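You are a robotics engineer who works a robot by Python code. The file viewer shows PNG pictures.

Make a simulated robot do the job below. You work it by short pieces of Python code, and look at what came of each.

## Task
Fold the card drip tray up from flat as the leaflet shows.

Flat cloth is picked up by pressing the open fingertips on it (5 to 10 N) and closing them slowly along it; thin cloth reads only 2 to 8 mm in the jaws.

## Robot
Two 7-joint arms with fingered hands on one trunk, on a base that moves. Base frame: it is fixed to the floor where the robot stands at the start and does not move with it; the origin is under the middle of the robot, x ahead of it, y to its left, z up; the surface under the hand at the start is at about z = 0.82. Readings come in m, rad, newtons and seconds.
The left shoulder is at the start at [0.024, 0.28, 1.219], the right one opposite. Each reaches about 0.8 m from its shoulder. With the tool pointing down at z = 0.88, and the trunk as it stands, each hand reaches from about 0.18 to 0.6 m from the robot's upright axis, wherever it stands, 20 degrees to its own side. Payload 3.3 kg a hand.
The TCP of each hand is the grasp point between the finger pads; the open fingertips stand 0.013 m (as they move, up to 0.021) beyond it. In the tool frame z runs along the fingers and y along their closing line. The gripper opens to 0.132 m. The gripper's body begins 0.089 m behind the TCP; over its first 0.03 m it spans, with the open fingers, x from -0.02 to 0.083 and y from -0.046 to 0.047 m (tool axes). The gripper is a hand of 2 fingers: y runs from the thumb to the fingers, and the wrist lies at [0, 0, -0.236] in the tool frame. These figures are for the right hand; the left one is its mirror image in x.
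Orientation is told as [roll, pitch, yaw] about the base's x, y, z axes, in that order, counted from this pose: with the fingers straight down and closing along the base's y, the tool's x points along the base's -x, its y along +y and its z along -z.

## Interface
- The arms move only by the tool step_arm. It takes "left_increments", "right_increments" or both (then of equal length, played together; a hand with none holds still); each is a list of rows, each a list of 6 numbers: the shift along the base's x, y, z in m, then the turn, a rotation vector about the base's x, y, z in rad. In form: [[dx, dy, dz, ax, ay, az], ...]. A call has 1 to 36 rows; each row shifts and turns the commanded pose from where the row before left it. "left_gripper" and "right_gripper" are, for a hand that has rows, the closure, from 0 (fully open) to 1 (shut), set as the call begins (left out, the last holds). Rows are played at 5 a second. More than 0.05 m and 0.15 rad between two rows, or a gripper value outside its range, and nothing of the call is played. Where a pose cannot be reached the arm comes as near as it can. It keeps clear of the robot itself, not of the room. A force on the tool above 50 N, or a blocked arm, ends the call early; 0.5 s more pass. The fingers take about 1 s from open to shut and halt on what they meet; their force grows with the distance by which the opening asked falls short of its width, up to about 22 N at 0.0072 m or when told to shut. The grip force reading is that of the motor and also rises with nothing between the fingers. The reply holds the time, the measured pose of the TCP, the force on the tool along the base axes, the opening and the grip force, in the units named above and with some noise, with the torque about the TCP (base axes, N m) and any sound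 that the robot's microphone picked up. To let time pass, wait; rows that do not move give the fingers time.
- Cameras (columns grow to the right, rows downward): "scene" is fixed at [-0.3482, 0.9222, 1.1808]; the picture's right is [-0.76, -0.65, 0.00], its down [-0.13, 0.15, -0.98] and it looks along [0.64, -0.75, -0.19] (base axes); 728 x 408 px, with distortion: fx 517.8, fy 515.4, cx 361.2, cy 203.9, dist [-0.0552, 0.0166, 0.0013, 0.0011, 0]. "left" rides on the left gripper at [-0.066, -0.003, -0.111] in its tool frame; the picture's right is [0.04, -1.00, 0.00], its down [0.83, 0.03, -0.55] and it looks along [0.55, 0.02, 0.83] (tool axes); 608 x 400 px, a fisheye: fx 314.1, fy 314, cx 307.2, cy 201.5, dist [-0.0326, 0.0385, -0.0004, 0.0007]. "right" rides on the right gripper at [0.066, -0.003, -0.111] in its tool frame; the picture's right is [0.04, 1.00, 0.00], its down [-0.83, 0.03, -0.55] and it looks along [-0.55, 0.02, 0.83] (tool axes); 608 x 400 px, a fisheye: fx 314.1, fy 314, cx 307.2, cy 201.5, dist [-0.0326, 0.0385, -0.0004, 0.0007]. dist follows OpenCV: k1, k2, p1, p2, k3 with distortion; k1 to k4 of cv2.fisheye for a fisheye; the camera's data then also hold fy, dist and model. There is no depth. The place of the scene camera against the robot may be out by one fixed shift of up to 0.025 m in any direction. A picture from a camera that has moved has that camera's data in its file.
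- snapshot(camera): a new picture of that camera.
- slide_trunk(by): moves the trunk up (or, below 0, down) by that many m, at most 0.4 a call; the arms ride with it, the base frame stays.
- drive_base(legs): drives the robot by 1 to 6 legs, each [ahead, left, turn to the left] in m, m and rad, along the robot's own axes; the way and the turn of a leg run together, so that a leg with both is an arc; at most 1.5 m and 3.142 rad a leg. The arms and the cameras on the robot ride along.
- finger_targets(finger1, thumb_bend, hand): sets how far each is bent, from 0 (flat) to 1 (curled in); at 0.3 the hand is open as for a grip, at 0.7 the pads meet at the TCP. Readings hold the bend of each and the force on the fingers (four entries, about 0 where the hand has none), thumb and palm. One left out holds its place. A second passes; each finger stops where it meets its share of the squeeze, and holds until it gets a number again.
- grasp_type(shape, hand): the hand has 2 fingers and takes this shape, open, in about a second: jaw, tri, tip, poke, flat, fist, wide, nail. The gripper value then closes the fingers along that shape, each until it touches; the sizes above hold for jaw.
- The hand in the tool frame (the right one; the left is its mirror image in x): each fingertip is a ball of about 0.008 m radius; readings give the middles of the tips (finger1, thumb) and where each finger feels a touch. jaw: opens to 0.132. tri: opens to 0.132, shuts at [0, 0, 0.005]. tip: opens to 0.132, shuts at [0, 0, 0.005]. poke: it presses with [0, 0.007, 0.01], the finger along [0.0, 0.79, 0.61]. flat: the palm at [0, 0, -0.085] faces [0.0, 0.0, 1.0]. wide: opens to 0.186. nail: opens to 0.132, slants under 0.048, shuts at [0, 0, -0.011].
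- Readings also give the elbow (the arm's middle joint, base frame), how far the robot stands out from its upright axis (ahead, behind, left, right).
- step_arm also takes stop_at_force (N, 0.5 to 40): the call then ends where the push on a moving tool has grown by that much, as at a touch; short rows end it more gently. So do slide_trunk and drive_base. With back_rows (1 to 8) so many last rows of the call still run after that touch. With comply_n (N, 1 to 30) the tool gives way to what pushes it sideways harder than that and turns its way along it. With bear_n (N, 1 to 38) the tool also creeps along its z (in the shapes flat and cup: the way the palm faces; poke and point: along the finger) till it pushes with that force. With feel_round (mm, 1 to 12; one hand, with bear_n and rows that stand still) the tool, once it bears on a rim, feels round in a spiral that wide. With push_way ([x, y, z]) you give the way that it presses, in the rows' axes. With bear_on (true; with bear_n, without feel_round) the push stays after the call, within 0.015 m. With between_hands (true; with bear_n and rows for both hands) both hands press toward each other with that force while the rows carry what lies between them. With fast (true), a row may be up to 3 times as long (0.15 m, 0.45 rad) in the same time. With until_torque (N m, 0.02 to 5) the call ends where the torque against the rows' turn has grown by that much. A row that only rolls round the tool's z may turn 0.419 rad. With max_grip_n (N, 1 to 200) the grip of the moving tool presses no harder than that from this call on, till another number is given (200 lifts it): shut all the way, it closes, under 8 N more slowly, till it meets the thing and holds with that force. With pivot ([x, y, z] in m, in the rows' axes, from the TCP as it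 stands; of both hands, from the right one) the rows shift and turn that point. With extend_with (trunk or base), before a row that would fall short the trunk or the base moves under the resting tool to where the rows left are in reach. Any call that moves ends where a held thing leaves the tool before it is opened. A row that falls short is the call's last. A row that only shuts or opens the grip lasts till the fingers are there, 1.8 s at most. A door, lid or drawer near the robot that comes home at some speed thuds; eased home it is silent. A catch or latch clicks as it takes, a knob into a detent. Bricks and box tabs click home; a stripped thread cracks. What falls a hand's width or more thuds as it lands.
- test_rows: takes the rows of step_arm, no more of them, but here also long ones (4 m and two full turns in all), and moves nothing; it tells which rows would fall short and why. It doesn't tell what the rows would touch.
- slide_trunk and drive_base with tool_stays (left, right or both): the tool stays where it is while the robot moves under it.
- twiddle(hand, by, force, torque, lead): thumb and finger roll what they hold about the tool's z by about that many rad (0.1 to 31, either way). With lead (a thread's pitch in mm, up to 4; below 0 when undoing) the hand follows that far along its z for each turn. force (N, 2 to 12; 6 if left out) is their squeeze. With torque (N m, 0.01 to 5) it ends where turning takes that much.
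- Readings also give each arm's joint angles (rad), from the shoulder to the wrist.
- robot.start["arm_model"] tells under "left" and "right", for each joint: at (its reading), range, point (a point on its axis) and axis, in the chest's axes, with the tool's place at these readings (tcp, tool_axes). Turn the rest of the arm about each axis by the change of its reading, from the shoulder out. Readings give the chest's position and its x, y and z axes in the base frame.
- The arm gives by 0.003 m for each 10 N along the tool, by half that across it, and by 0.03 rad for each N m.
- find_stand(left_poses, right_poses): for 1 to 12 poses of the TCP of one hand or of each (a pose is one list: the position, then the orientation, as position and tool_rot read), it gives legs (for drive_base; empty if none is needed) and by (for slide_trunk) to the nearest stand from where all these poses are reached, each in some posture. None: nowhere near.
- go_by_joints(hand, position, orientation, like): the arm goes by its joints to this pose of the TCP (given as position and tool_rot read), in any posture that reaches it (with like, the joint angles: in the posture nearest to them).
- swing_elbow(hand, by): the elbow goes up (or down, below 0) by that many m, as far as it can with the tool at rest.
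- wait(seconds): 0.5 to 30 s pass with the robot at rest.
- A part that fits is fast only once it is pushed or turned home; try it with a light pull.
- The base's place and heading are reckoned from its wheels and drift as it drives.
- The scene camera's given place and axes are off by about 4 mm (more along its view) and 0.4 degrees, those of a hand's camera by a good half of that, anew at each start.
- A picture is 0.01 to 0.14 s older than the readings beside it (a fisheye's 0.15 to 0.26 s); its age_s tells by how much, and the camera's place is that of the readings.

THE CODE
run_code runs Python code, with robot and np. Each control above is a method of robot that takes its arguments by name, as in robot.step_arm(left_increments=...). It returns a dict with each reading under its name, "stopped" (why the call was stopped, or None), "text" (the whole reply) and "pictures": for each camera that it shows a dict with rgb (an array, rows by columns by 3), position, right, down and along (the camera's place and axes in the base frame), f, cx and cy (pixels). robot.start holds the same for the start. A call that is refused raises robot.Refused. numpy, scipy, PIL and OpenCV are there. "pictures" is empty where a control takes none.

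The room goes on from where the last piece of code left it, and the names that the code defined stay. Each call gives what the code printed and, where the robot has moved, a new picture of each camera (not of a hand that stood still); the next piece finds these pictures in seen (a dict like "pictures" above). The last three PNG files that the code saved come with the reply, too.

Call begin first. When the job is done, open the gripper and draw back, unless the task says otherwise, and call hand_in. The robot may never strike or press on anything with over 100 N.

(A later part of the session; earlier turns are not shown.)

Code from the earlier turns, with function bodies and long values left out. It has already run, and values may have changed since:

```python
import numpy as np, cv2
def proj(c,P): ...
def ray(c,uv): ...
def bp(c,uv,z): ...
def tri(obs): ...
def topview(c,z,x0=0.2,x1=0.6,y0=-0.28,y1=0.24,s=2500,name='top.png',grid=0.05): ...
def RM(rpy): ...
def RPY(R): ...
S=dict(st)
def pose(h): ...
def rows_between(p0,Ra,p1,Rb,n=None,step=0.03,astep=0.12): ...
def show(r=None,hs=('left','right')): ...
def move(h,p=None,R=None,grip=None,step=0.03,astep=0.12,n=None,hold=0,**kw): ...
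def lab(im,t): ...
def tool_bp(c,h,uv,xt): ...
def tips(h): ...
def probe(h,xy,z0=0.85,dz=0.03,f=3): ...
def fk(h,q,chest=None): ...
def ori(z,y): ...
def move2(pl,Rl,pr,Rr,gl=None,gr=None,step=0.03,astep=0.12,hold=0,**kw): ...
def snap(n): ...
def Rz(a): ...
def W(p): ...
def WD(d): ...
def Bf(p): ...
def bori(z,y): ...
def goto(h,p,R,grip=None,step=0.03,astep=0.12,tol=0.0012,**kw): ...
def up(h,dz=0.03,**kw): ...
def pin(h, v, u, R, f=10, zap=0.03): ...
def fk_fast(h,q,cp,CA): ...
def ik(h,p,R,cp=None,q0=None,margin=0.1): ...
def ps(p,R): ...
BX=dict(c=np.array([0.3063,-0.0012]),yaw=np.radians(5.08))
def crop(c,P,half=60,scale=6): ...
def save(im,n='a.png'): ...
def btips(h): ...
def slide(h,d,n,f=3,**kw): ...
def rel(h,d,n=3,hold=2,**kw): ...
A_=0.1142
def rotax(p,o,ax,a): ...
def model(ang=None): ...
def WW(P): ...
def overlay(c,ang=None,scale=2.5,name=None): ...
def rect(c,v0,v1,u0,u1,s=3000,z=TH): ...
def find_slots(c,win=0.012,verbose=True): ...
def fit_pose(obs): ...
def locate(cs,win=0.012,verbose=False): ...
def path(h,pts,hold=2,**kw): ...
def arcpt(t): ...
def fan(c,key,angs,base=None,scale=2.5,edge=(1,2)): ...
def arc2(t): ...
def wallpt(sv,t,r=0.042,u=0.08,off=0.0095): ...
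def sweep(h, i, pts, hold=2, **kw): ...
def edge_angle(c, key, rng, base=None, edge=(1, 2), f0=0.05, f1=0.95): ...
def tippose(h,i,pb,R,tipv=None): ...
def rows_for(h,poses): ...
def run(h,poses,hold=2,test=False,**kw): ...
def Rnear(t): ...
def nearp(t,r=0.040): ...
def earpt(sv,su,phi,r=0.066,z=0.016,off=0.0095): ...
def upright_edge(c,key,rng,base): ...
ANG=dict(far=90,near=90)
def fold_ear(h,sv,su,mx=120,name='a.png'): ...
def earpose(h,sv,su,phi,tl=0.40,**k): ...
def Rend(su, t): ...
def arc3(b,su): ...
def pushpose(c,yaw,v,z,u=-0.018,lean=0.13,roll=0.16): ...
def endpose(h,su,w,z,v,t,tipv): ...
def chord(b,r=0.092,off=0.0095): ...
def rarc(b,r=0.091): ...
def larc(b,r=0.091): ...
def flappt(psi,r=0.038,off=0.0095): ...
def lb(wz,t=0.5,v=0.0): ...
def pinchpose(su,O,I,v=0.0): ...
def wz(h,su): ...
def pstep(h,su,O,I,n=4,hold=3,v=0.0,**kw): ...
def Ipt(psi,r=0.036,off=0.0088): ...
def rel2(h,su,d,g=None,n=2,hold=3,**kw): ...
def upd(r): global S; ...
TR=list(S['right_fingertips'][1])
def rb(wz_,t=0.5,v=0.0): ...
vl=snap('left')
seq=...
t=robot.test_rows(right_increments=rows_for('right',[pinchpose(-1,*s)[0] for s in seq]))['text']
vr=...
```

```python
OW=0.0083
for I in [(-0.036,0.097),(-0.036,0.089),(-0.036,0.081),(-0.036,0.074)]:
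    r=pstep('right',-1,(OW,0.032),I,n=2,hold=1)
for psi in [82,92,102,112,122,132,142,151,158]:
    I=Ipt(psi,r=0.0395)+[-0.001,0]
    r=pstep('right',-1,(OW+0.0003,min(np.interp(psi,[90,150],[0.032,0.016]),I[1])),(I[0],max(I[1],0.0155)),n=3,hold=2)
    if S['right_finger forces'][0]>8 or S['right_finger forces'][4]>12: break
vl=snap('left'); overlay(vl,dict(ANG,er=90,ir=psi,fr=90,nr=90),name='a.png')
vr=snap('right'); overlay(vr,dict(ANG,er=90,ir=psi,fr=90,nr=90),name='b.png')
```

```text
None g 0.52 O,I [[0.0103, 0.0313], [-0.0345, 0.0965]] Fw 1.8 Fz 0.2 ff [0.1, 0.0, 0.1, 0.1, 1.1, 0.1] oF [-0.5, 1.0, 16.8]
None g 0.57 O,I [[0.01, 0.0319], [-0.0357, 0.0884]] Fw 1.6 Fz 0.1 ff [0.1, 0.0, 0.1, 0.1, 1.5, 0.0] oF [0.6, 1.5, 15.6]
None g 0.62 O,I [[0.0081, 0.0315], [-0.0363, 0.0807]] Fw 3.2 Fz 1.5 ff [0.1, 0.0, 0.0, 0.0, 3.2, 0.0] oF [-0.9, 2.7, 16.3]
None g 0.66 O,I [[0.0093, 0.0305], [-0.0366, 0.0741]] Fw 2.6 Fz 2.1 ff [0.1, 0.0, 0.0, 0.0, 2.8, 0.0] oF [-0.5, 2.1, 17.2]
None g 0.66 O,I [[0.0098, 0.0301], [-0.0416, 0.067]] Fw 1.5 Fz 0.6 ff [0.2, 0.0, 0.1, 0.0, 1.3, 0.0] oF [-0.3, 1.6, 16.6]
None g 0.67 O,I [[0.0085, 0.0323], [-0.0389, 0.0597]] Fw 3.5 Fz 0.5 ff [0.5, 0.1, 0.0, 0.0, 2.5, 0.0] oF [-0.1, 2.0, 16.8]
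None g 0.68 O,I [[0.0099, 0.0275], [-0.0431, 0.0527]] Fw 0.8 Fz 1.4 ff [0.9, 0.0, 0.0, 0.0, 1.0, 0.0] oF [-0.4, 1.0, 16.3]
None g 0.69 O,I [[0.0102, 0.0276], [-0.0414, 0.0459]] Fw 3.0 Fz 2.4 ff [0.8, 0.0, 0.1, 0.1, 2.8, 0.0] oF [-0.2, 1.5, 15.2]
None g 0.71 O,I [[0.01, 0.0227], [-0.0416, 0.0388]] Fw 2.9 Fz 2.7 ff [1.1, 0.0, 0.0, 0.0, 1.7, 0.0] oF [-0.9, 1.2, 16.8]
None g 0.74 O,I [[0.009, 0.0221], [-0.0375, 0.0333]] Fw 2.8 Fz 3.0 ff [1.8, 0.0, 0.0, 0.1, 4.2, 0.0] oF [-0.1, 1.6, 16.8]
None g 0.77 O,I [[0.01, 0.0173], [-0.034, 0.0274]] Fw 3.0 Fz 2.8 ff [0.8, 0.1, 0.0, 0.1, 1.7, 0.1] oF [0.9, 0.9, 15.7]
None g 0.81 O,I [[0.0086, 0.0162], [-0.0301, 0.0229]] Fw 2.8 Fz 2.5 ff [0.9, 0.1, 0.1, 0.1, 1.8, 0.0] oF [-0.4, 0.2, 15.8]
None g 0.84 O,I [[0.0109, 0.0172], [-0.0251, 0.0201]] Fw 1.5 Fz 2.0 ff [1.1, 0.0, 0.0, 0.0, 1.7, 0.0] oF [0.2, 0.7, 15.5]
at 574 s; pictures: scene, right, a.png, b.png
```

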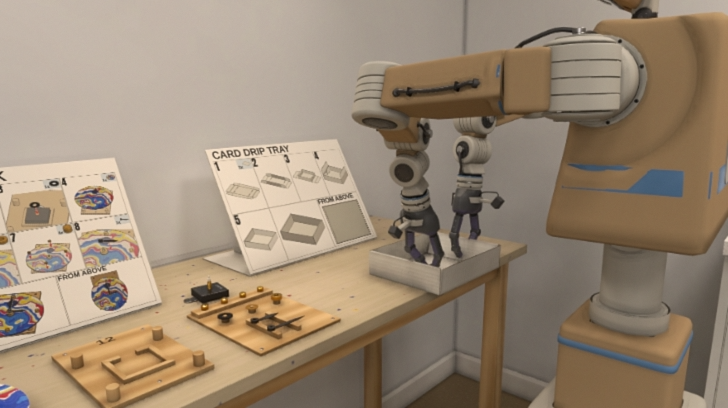

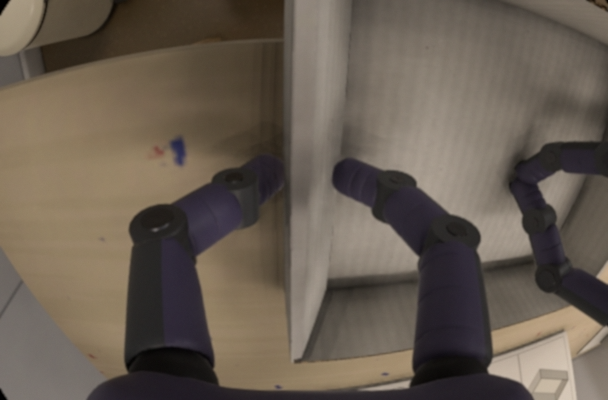

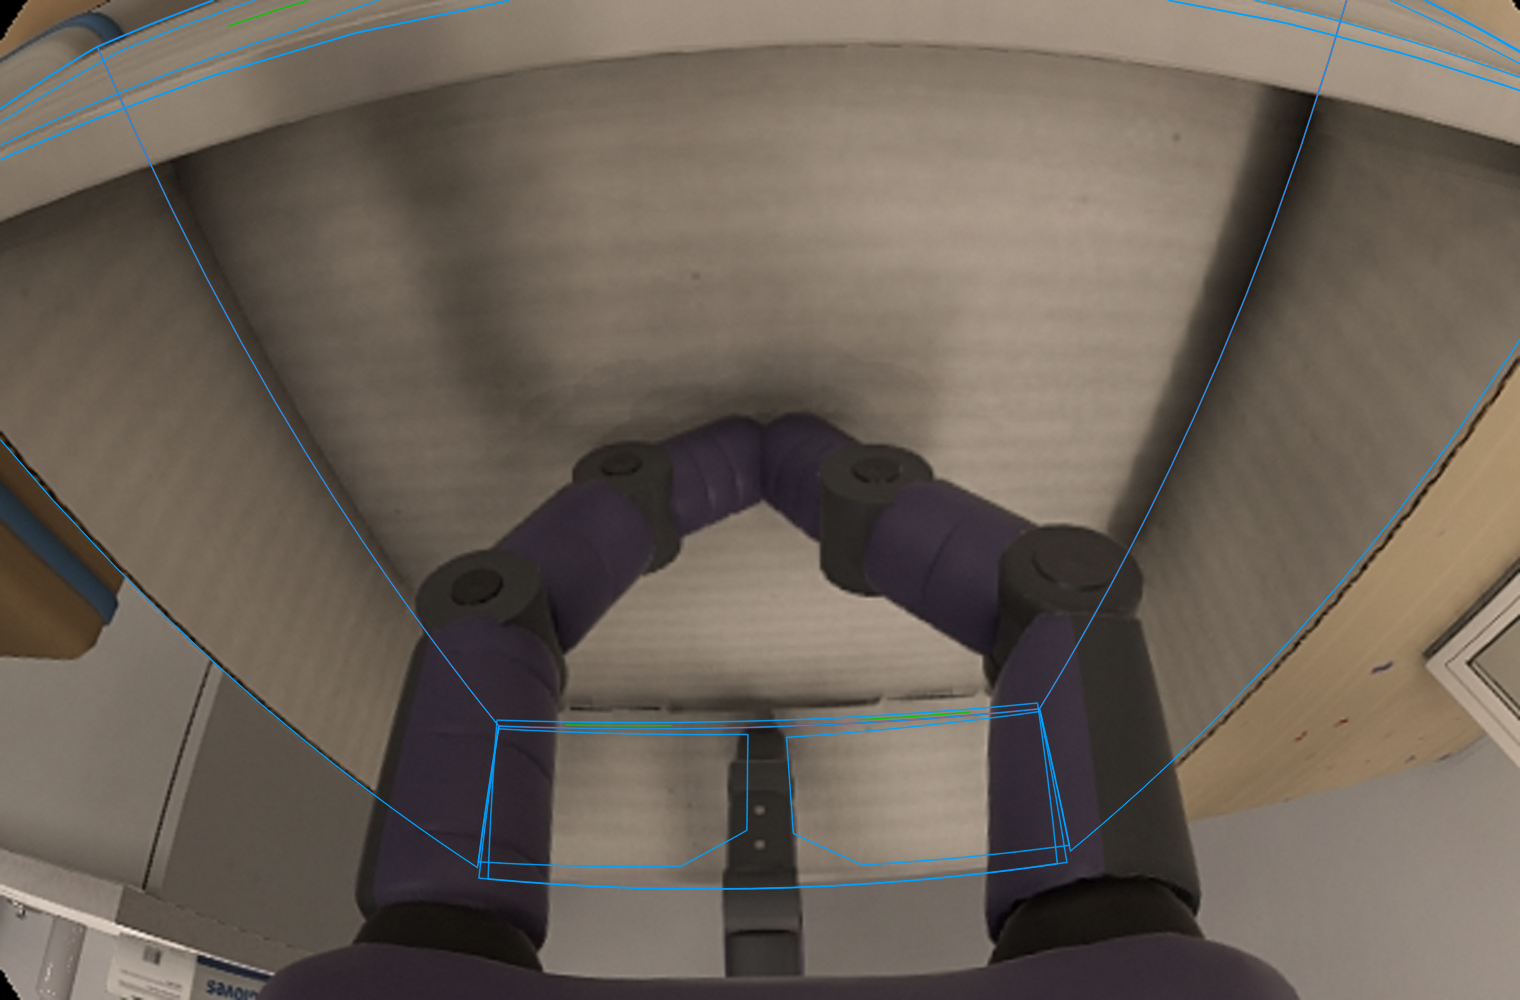

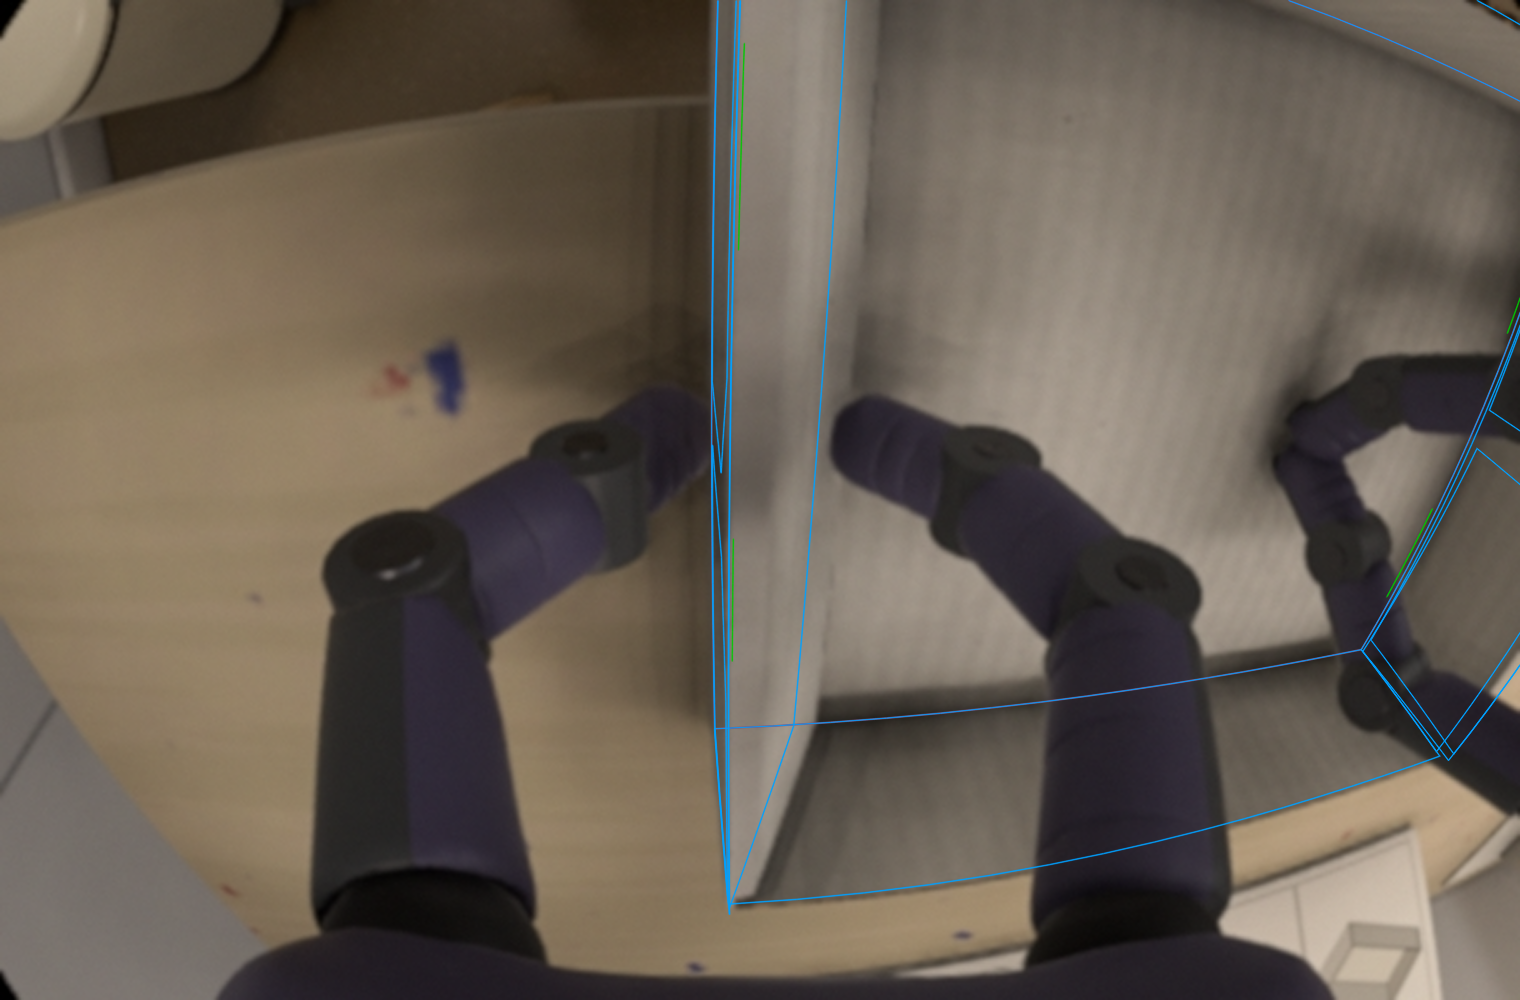

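```python
r=pstep('right',-1,(0.009,0.0148),(-0.0245,0.0148),n=3,hold=2)
r=rel2('right',-1,[0,-0.0025,0.0005],g=0.90,hold=4)
r=rel2('right',-1,[0,-0.002,0.0],g=0.95,hold=4)
r=rel2('right',-1,[0,-0.0015,0.0],g=1.0,hold=6)
r=upd(robot.wait(seconds=1.5)); print(S['right_opening'],wz('right',-1),S['right_finger forces'],S['right_wrist_force'])
vr=snap('right'); save(cv2.resize(vr['rgb'],None,fx=2.5,fy=2.5,interpolation=cv2.INTER_CUBIC),'a.png')
vl=snap('left'); save(crop(vl,W([0,-A_,0.02]),110,5)[::-1,::-1],'b.png')
```

```text
None g 0.86 O,I [[0.0087, 0.0152], [-0.023, 0.0168]] Fw 1.6 Fz 5.2 ff [5.0, 0.1, 0.0, 0.0, 6.1, 0.1] oF [0.4, -0.1, 15.7]
None open 0.0181 O,I [[0.0085, 0.0151], [-0.0203, 0.0168]] Fv 0.7 Fw -0.3 Fz 3.7 ff [14.3, 0.0, 0.0, 0.0, 13.3, 0.0] oF [-0.2, 0.3, 16.2]
None open 0.0166 O,I [[0.0082, 0.0182], [-0.0186, 0.0186]] Fv 0.6 Fw -1.7 Fz 2.9 ff [18.3, 0.0, 0.1, 0.1, 16.5, 0.0] oF [0.7, 0.0, 16.5]
None open 0.0148 O,I [[0.0083, 0.016], [-0.0146, 0.0162]] Fv 1.2 Fw -2.2 Fz 0.4 ff [17.1, 0.0, 0.0, 0.0, 14.9, 0.1] oF [0.2, -0.1, 16.3]
0.0115 [[0.0087, 0.0161], [-0.0072, 0.0156]] [14.7, 0.1, 0.0, 0.1, 17.1, 0.0] [0.1, -1.8, 0.0]
at 582 s; pictures: scene, right, a.png, b.png
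```

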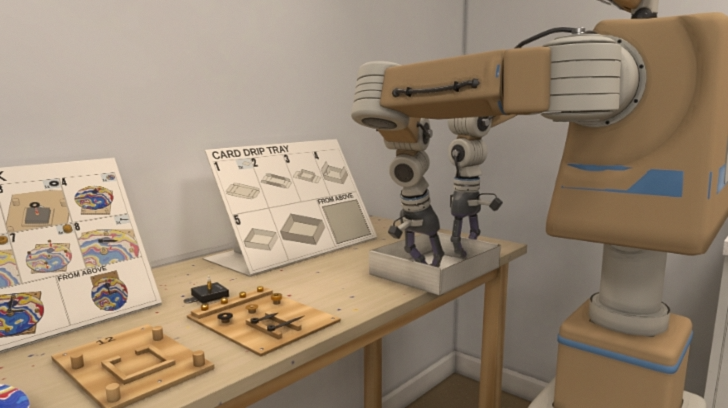

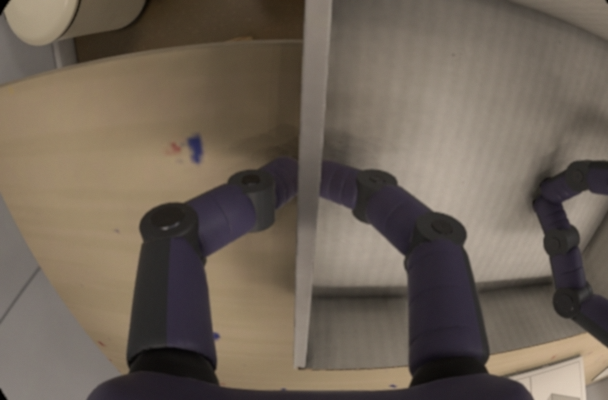

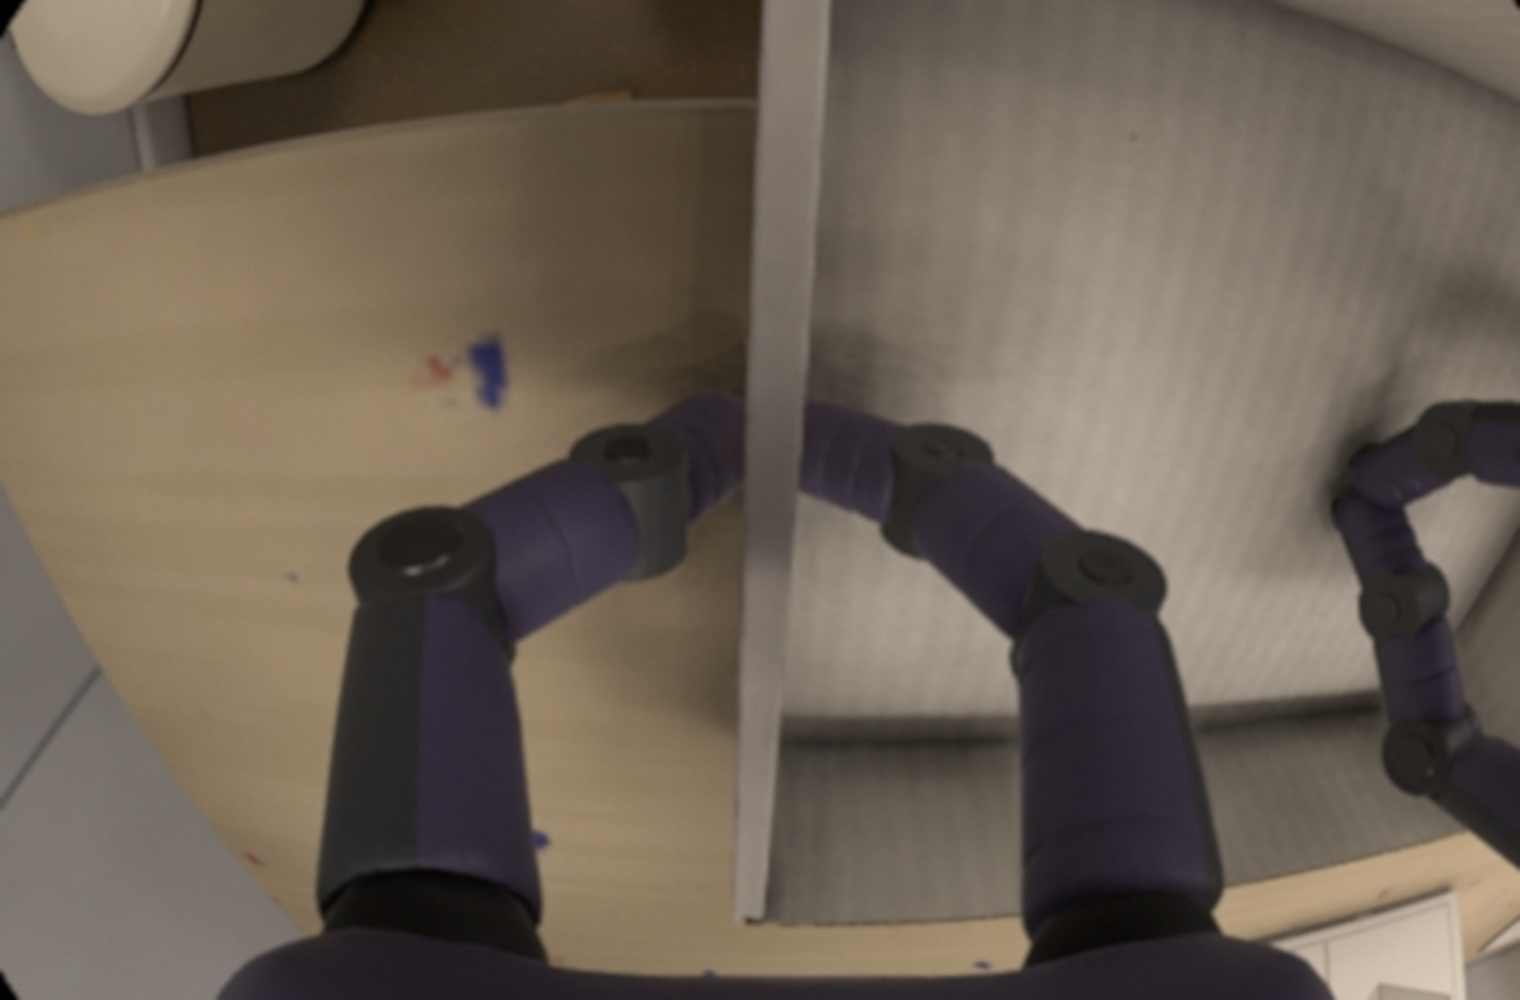

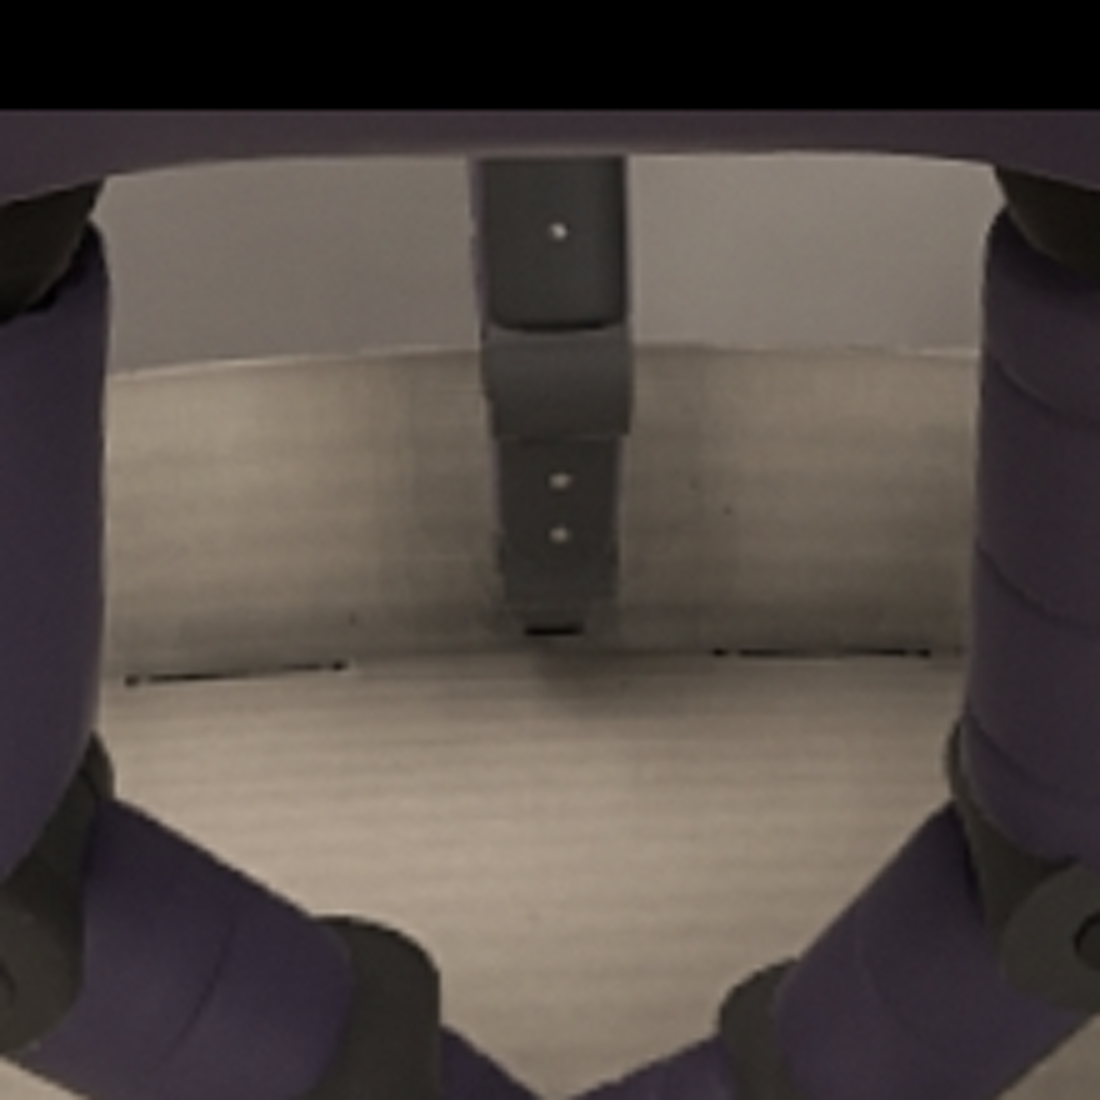

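```python
r=rel2('right',-1,[0,0,0],g=0.85,hold=3)
show()
r=rel2('right',-1,[0,0,0.005],g=0.6)
show()
upd(robot.wait(seconds=1.0))
```

```text
>> heard: click, click
None open 0.0195 O,I [[0.0148, 0.0137], [-0.0203, 0.0133]] Fv 0.3 Fw 0.4 Fz -0.0 ff [0.0, 0.0, 0.0, 0.1, 0.1, 0.0] oF [-0.4, -0.3, 16.4]
   !! {'heard': 'click, click'}
left p [0.2367 0.024  0.8354] rot [-0.008  0.299  1.519] F [-0.4, -0.3, 16.4] M [0.01, -0.03, 0.04] open 0.0 ff [0.1, 0.0, 0.0, 0.1, 0.1, 0.0]
right p [ 0.224  -0.1135  0.8393] rot [ 0.001  0.003 -0.046] F [0.8, 0.1, 0.0] M [0.0, 0.01, 0.0] open 0.0195 ff [0.0, 0.0, 0.0, 0.1, 0.1, 0.0]
None open 0.0521 O,I [[0.0331, 0.0186], [-0.0363, 0.0188]] Fv -0.2 Fw 0.1 Fz -0.5 ff [0.0, 0.1, 0.0, 0.0, 0.0, 0.0] oF [0.2, 1.1, 16.8]
left p [0.2367 0.024  0.8354] rot [-0.008  0.299  1.519] F [0.2, 1.1, 16.8] M [0.01, -0.03, 0.01] open 0.0 ff [0.0, 0.0, 0.0, 0.1, 0.0, 0.0]
right p [ 0.2221 -0.1145  0.8442] rot [ 0.001  0.003 -0.046] F [0.0, -0.2, 0.1] M [-0.04, -0.02, 0.01] open 0.0521 ff [0.0, 0.1, 0.0, 0.0, 0.0, 0.0]
at 587 s; pictures: scene, right
```

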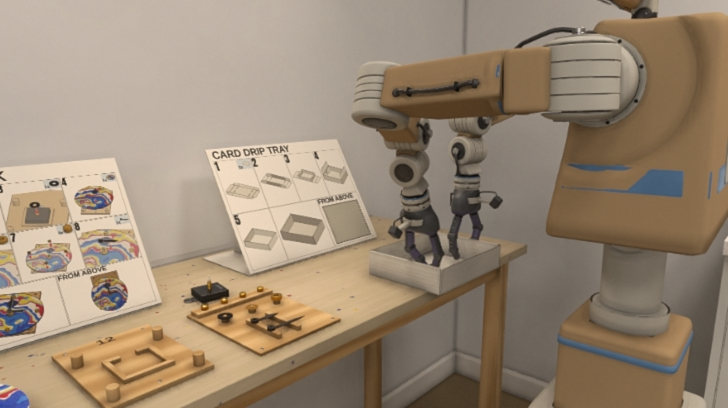

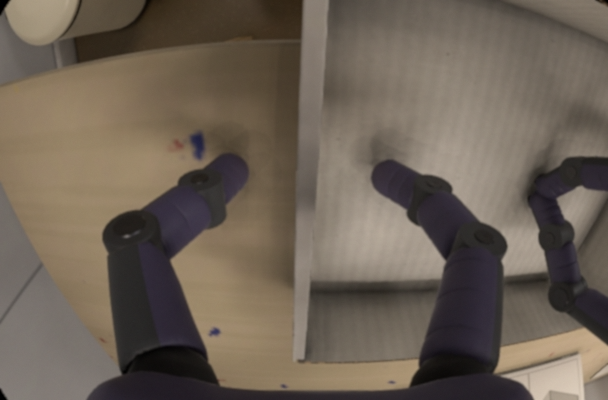

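```python
up('right',0.10)
up('left',0.11)
show()
print(BX)
```

```text
left p [0.2361 0.0249 0.9404] rot [-0.005  0.292  1.519] F [-0.8, 0.7, -0.1] M [-0.03, -0.01, -0.02] open 0.0 ff [0.1, 0.0, 0.0, 0.0, 0.0, 0.0]
right p [ 0.2224 -0.1152  0.9439] rot [ 0.001  0.003 -0.046] F [1.1, -0.2, -0.3] M [-0.02, 0.0, 0.0] open 0.0521 ff [0.0, 0.0, 0.0, 0.1, 0.1, 0.0]
{'c': array([ 0.22877639, -0.00270647]), 'yaw': np.float64(-0.04954886970303028)}
at 591 s; pictures: scene, right, left
```

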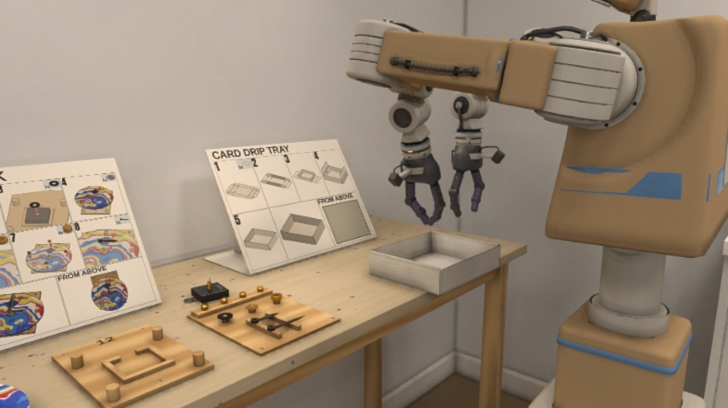

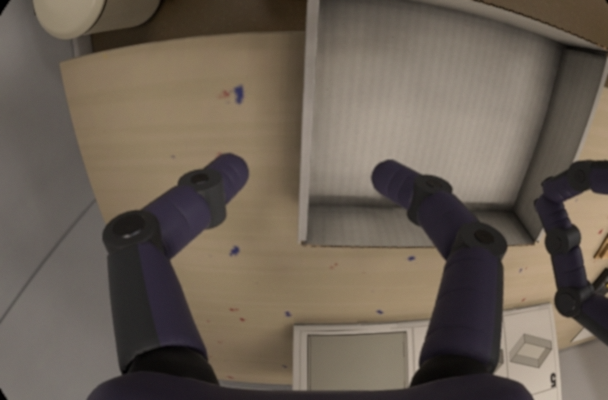

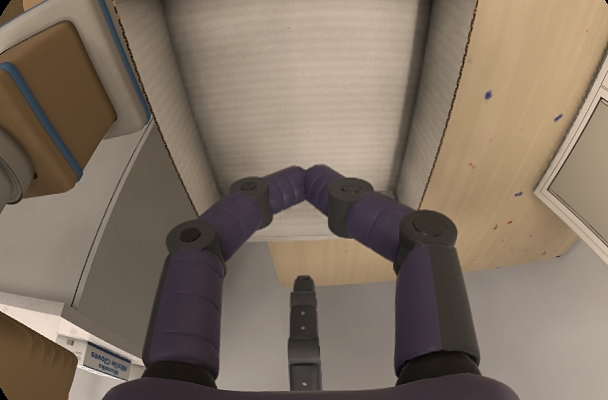

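```python
move('left',grip=0.0,n=1,hold=5)
up('right',0.05)
ANG.update(er=90,ir=180,fr=90,nr=90,il=180,el=90)
print(ANG)
c=snap('left'); overlay(c,ANG,name='ovl.png',scale=2)
save(crop(c,W([0,-A_,0.01]),half=130,scale=4),'rflap.png')
c=snap('scene'); save(crop(c,W([0,0,0.02]),half=80,scale=6),'sc.png')
```

```text
{'far': 88, 'near': 89, 'fl': 90, 'nl': 90, 'fr': 90, 'nr': 90, 'er': 90, 'ir': 180, 'el': 90, 'il': 180}
at 594 s; pictures: scene, right, left, ovl.png, rflap.png, sc.png
```

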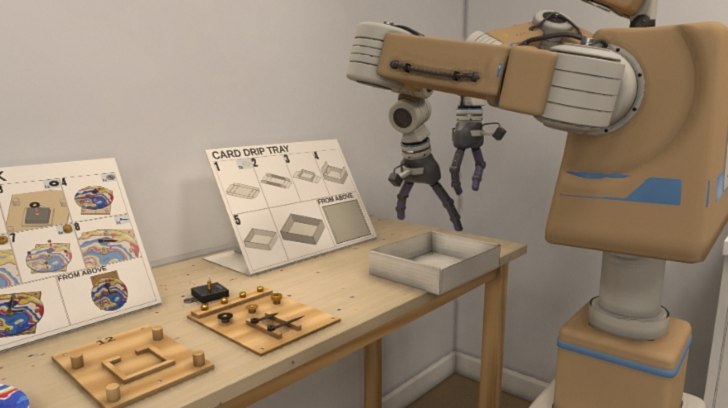

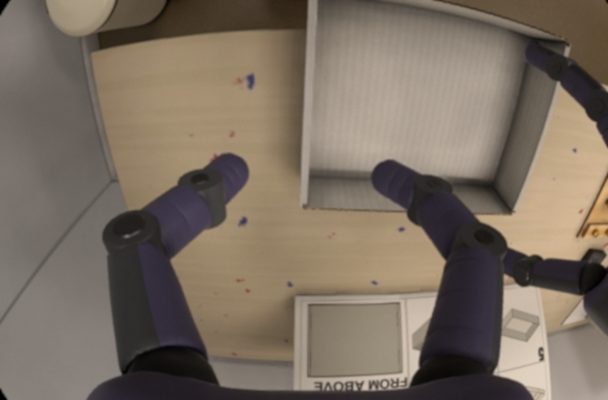

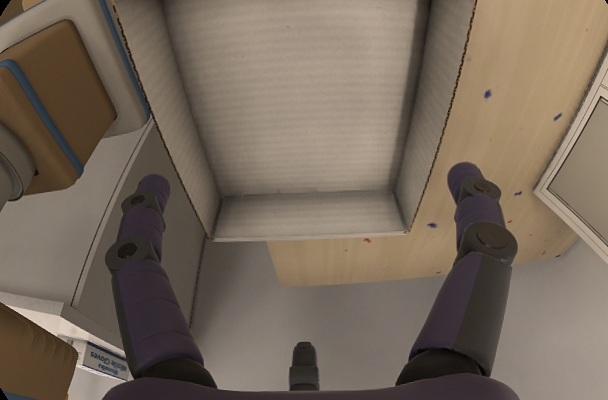

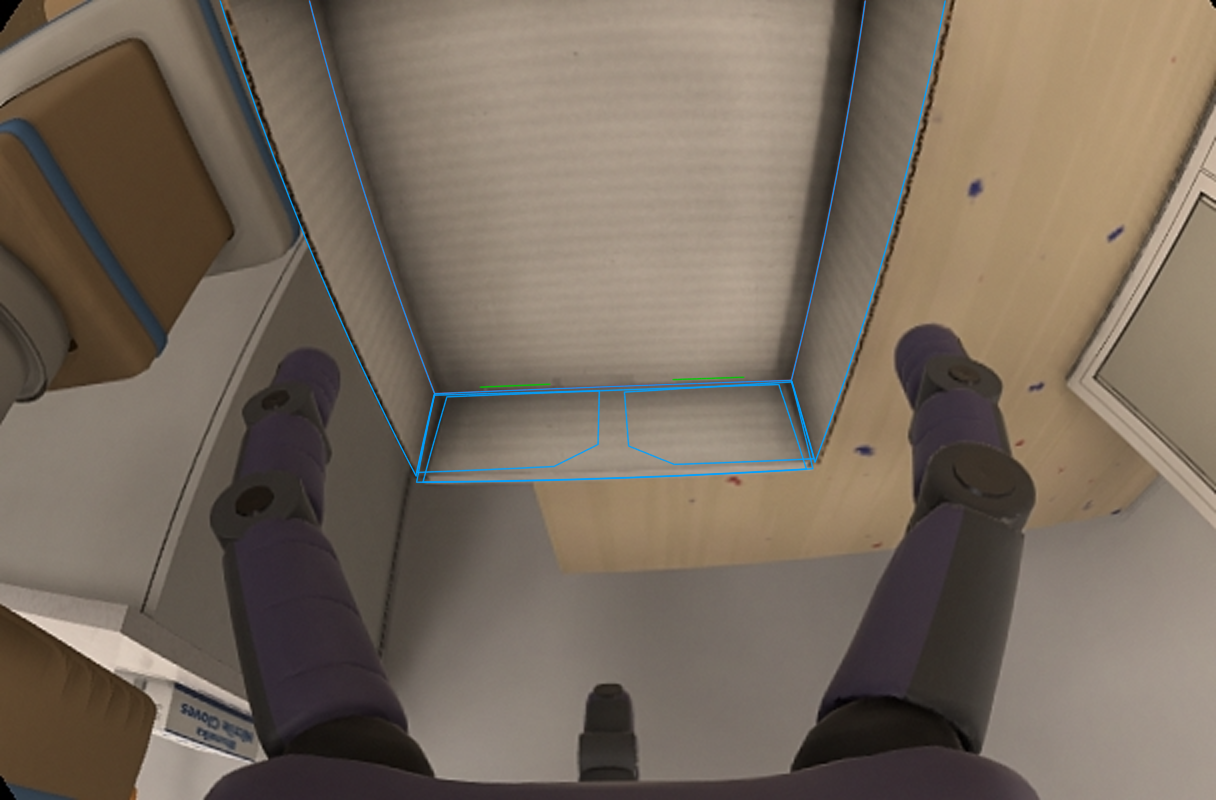

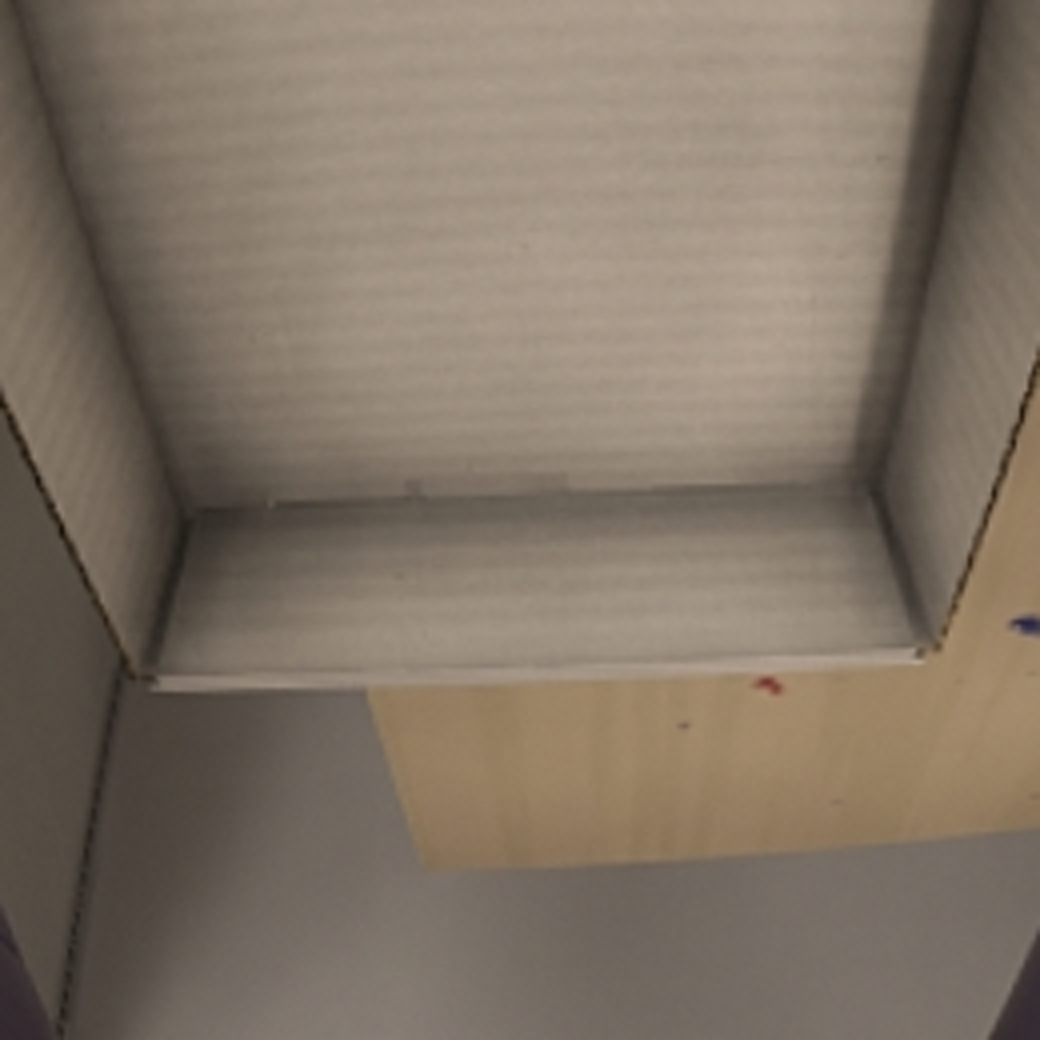

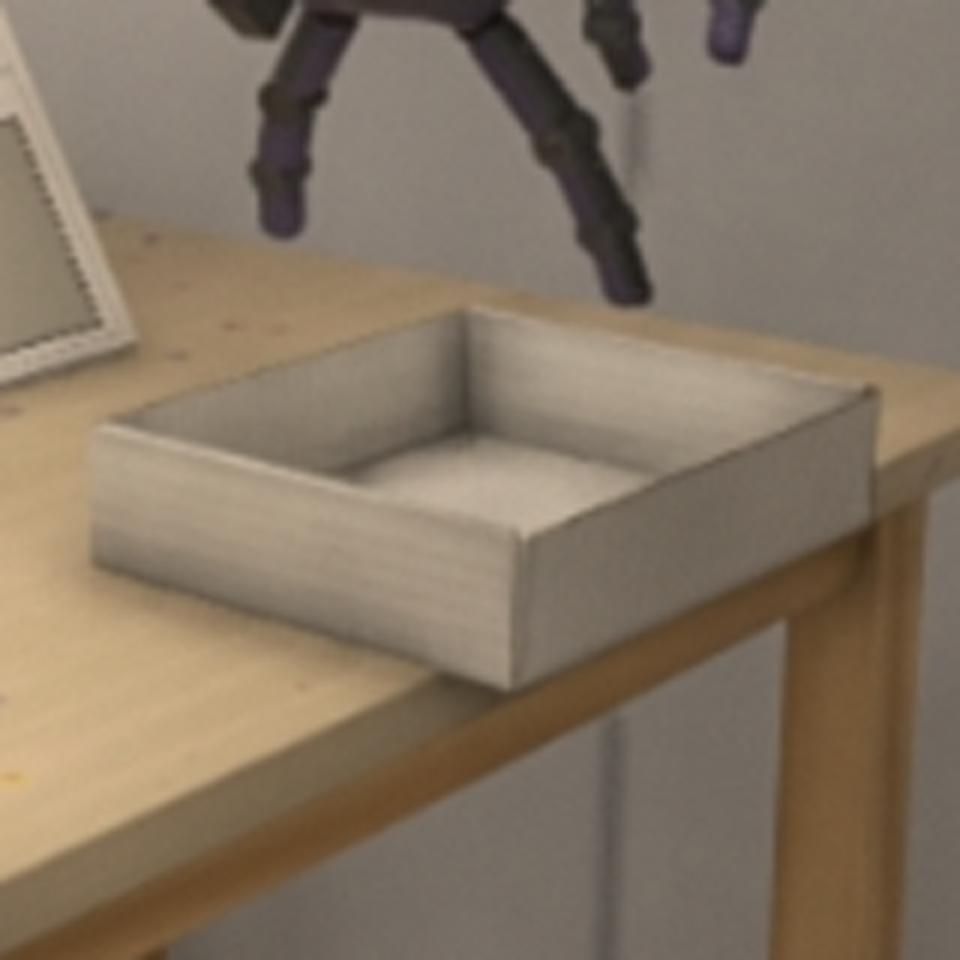

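```python
pl,Rl=pose('left')
move('left',pl+[0,0,0.05],Rl)
print(robot.test_rows(left_increments=rows_between(*pose('left'),np.array([0.22,0.22,1.0]),RM([0,0,0.8]),None,0.03,0.12))['text'])
move('left',np.array([0.22,0.22,1.0]),RM([0,0,0.8]))
c0=BX['c'].copy();y0=BX['yaw']
for roll in (0.0,0.08,0.16):
    P=[pushpose(c0,y0,-0.115,0.11,u=0,lean=-0.15,roll=roll),pushpose(c0,y0,-0.115,0.024,u=0,lean=-0.15,roll=roll),pushpose([0.34,0.002],0.0,-0.102,0.024,u=0,lean=-0.15,roll=roll)]
    print(roll); run('right',P,test=True)
show()
```

```text
every row is in reach
left fingertips at the last pose, as now bent (base frame): [[0.167, 0.269, 0.994], [0.274, 0.166, 0.996]]
0.0
every row is in reach
right fingertips at the last pose, as now bent (base frame): [[0.237, 0.035, 0.844], [0.236, -0.034, 0.844]]
0.08
every row is in reach
right fingertips at the last pose, as now bent (base frame): [[0.237, 0.034, 0.847], [0.236, -0.034, 0.841]]
0.16
every row is in reach
right fingertips at the last pose, as now bent (base frame): [[0.237, 0.034, 0.849], [0.236, -0.034, 0.839]]
left p [0.2219 0.2177 0.9991] rot [-0.002  0.008  0.8  ] F [0.0, -0.1, 0.1] M [-0.03, -0.04, -0.02] open 0.1313 ff [0.0, 0.0, 0.0, 0.0, 0.0, 0.0]
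right p [ 0.2236 -0.1131  0.9949] rot [ 0.     0.005 -0.044] F [-0.5, 0.7, -0.2] M [0.01, 0.0, 0.0] open 0.0521 ff [0.0, 0.0, 0.1, 0.0, 0.0, 0.0]
at 598 s; pictures: scene, left
```

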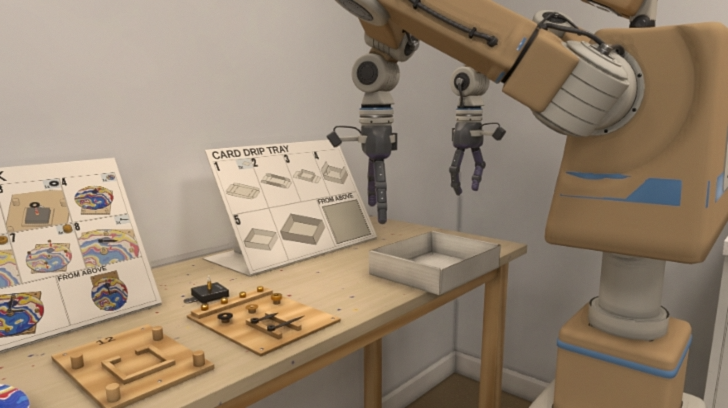

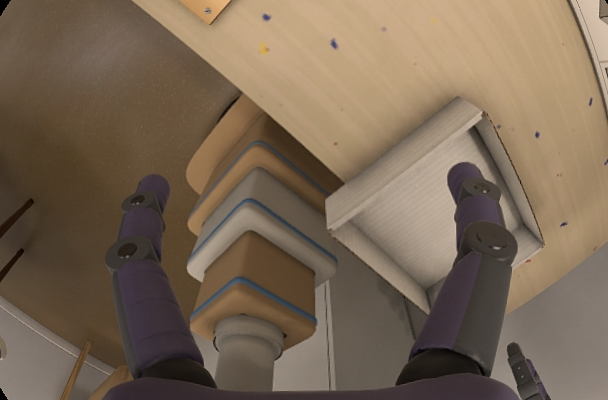

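```python
p,R=pushpose(c0,y0,-0.115,0.11,u=0,lean=-0.12,roll=0.0)
goto('right',p,R,grip=0.25)
p,R=pushpose(c0,y0,-0.115,0.022,u=0,lean=-0.12,roll=0.0)
r=move('right',p,R,step=0.012,stop_at_force=3,hold=1)
print(r['stopped'],btips('right'));show()
```

```text
None [[-0.1137, 0.0572, 0.0205], [-0.1142, -0.0573, 0.0217]]
left p [0.2219 0.2152 1.0002] rot [0.001 0.005 0.798] F [-0.1, 0.2, 0.1] M [0.0, 0.03, 0.04] open 0.1313 ff [0.0, 0.1, 0.0, 0.0, 0.1, 0.0]
right p [0.1146 0.0035 0.8471] rot [ 0.001 -0.121 -0.058] F [-1.0, 0.5, 0.2] M [0.02, -0.03, 0.03] open 0.0989 ff [0.0, 0.1, 0.0, 0.1, 0.1, 0.0]
at 605 s; pictures: scene, right
```

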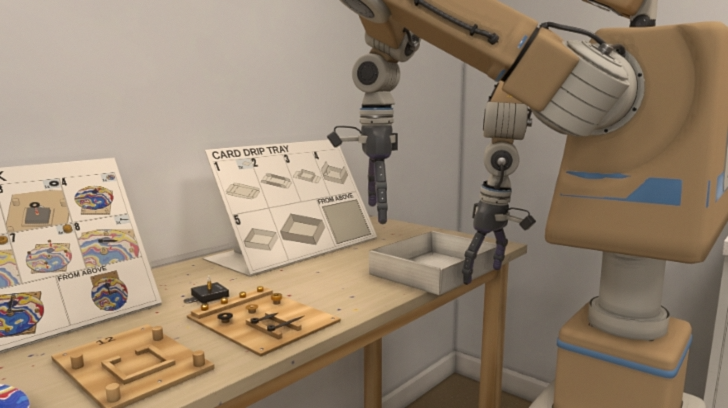

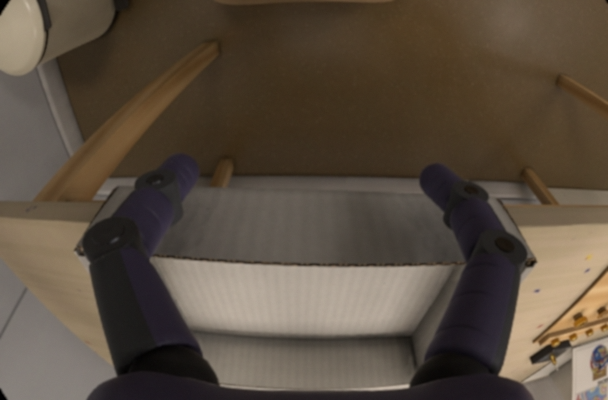

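```python
p,R=pushpose([0.338,0.0],0.03,-0.1025,0.022,u=0,lean=-0.12,roll=0.0)
r=move('right',p,R,step=0.006,stop_at_force=4,hold=2)
print(r['stopped']);show()
```

```text
None
left p [0.2219 0.2157 0.9999] rot [-0.001  0.009  0.799] F [-0.1, -0.6, -0.9] M [-0.01, -0.01, 0.01] open 0.1313 ff [0.0, 0.0, 0.0, 0.1, 0.0, 0.0]
right p [ 0.2331 -0.0027  0.8464] rot [ 0.003 -0.12   0.033] F [-0.7, 0.5, -0.3] M [0.02, 0.01, -0.04] open 0.0989 ff [0.0, 0.0, 0.0, 0.0, 0.0, 0.0]
at 611 s; pictures: scene, right
```

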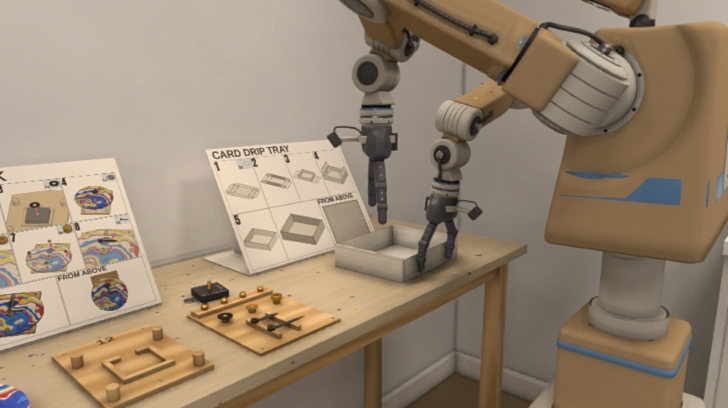

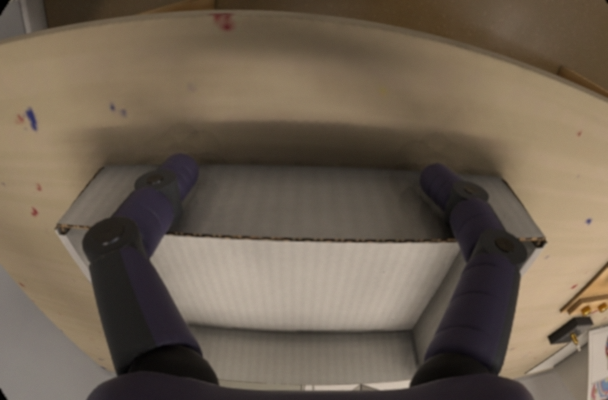

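```python
p,R=pose('right')
move('right',p+[-0.02,0,0.005],R,step=0.01)
up('right',0.11)
BX['c']=np.array([0.337,0.0]);BX['yaw']=0.03
goto('right',np.array([0.30,-0.005,0.97]),RM([0,-0.45,0.03]),grip=0.0,hold=0) if False else None
move('right',np.array([0.315,-0.005,0.965]),RM([0,0.1,0.03]),grip=0.0,hold=3)
c=snap('right'); overlay(c,ANG,name='ovl.png',scale=2)
save(cv2.resize(c['rgb'],None,fx=2,fy=2,interpolation=cv2.INTER_CUBIC),'top.png')
show()
```

```text
>> right hand out of reach, approached as far as the arm can: row 2 (row 2: the arm would meet the robot's body; short by 0.013 m and 0.035 rad)
left p [0.2215 0.2155 1.0002] rot [0.001 0.007 0.799] F [0.7, 1.2, 1.1] M [0.0, 0.05, 0.01] open 0.1313 ff [0.1, 0.1, 0.1, 0.0, 0.0, 0.0]
right p [ 0.2516 -0.0056  0.9652] rot [-0.002 -0.035  0.036] F [0.5, 0.2, -0.4] M [-0.01, -0.02, 0.0] open 0.1319 ff [0.1, 0.0, 0.0, 0.0, 0.0, 0.1]
at 614 s; pictures: scene, right, ovl.png, top.png
```

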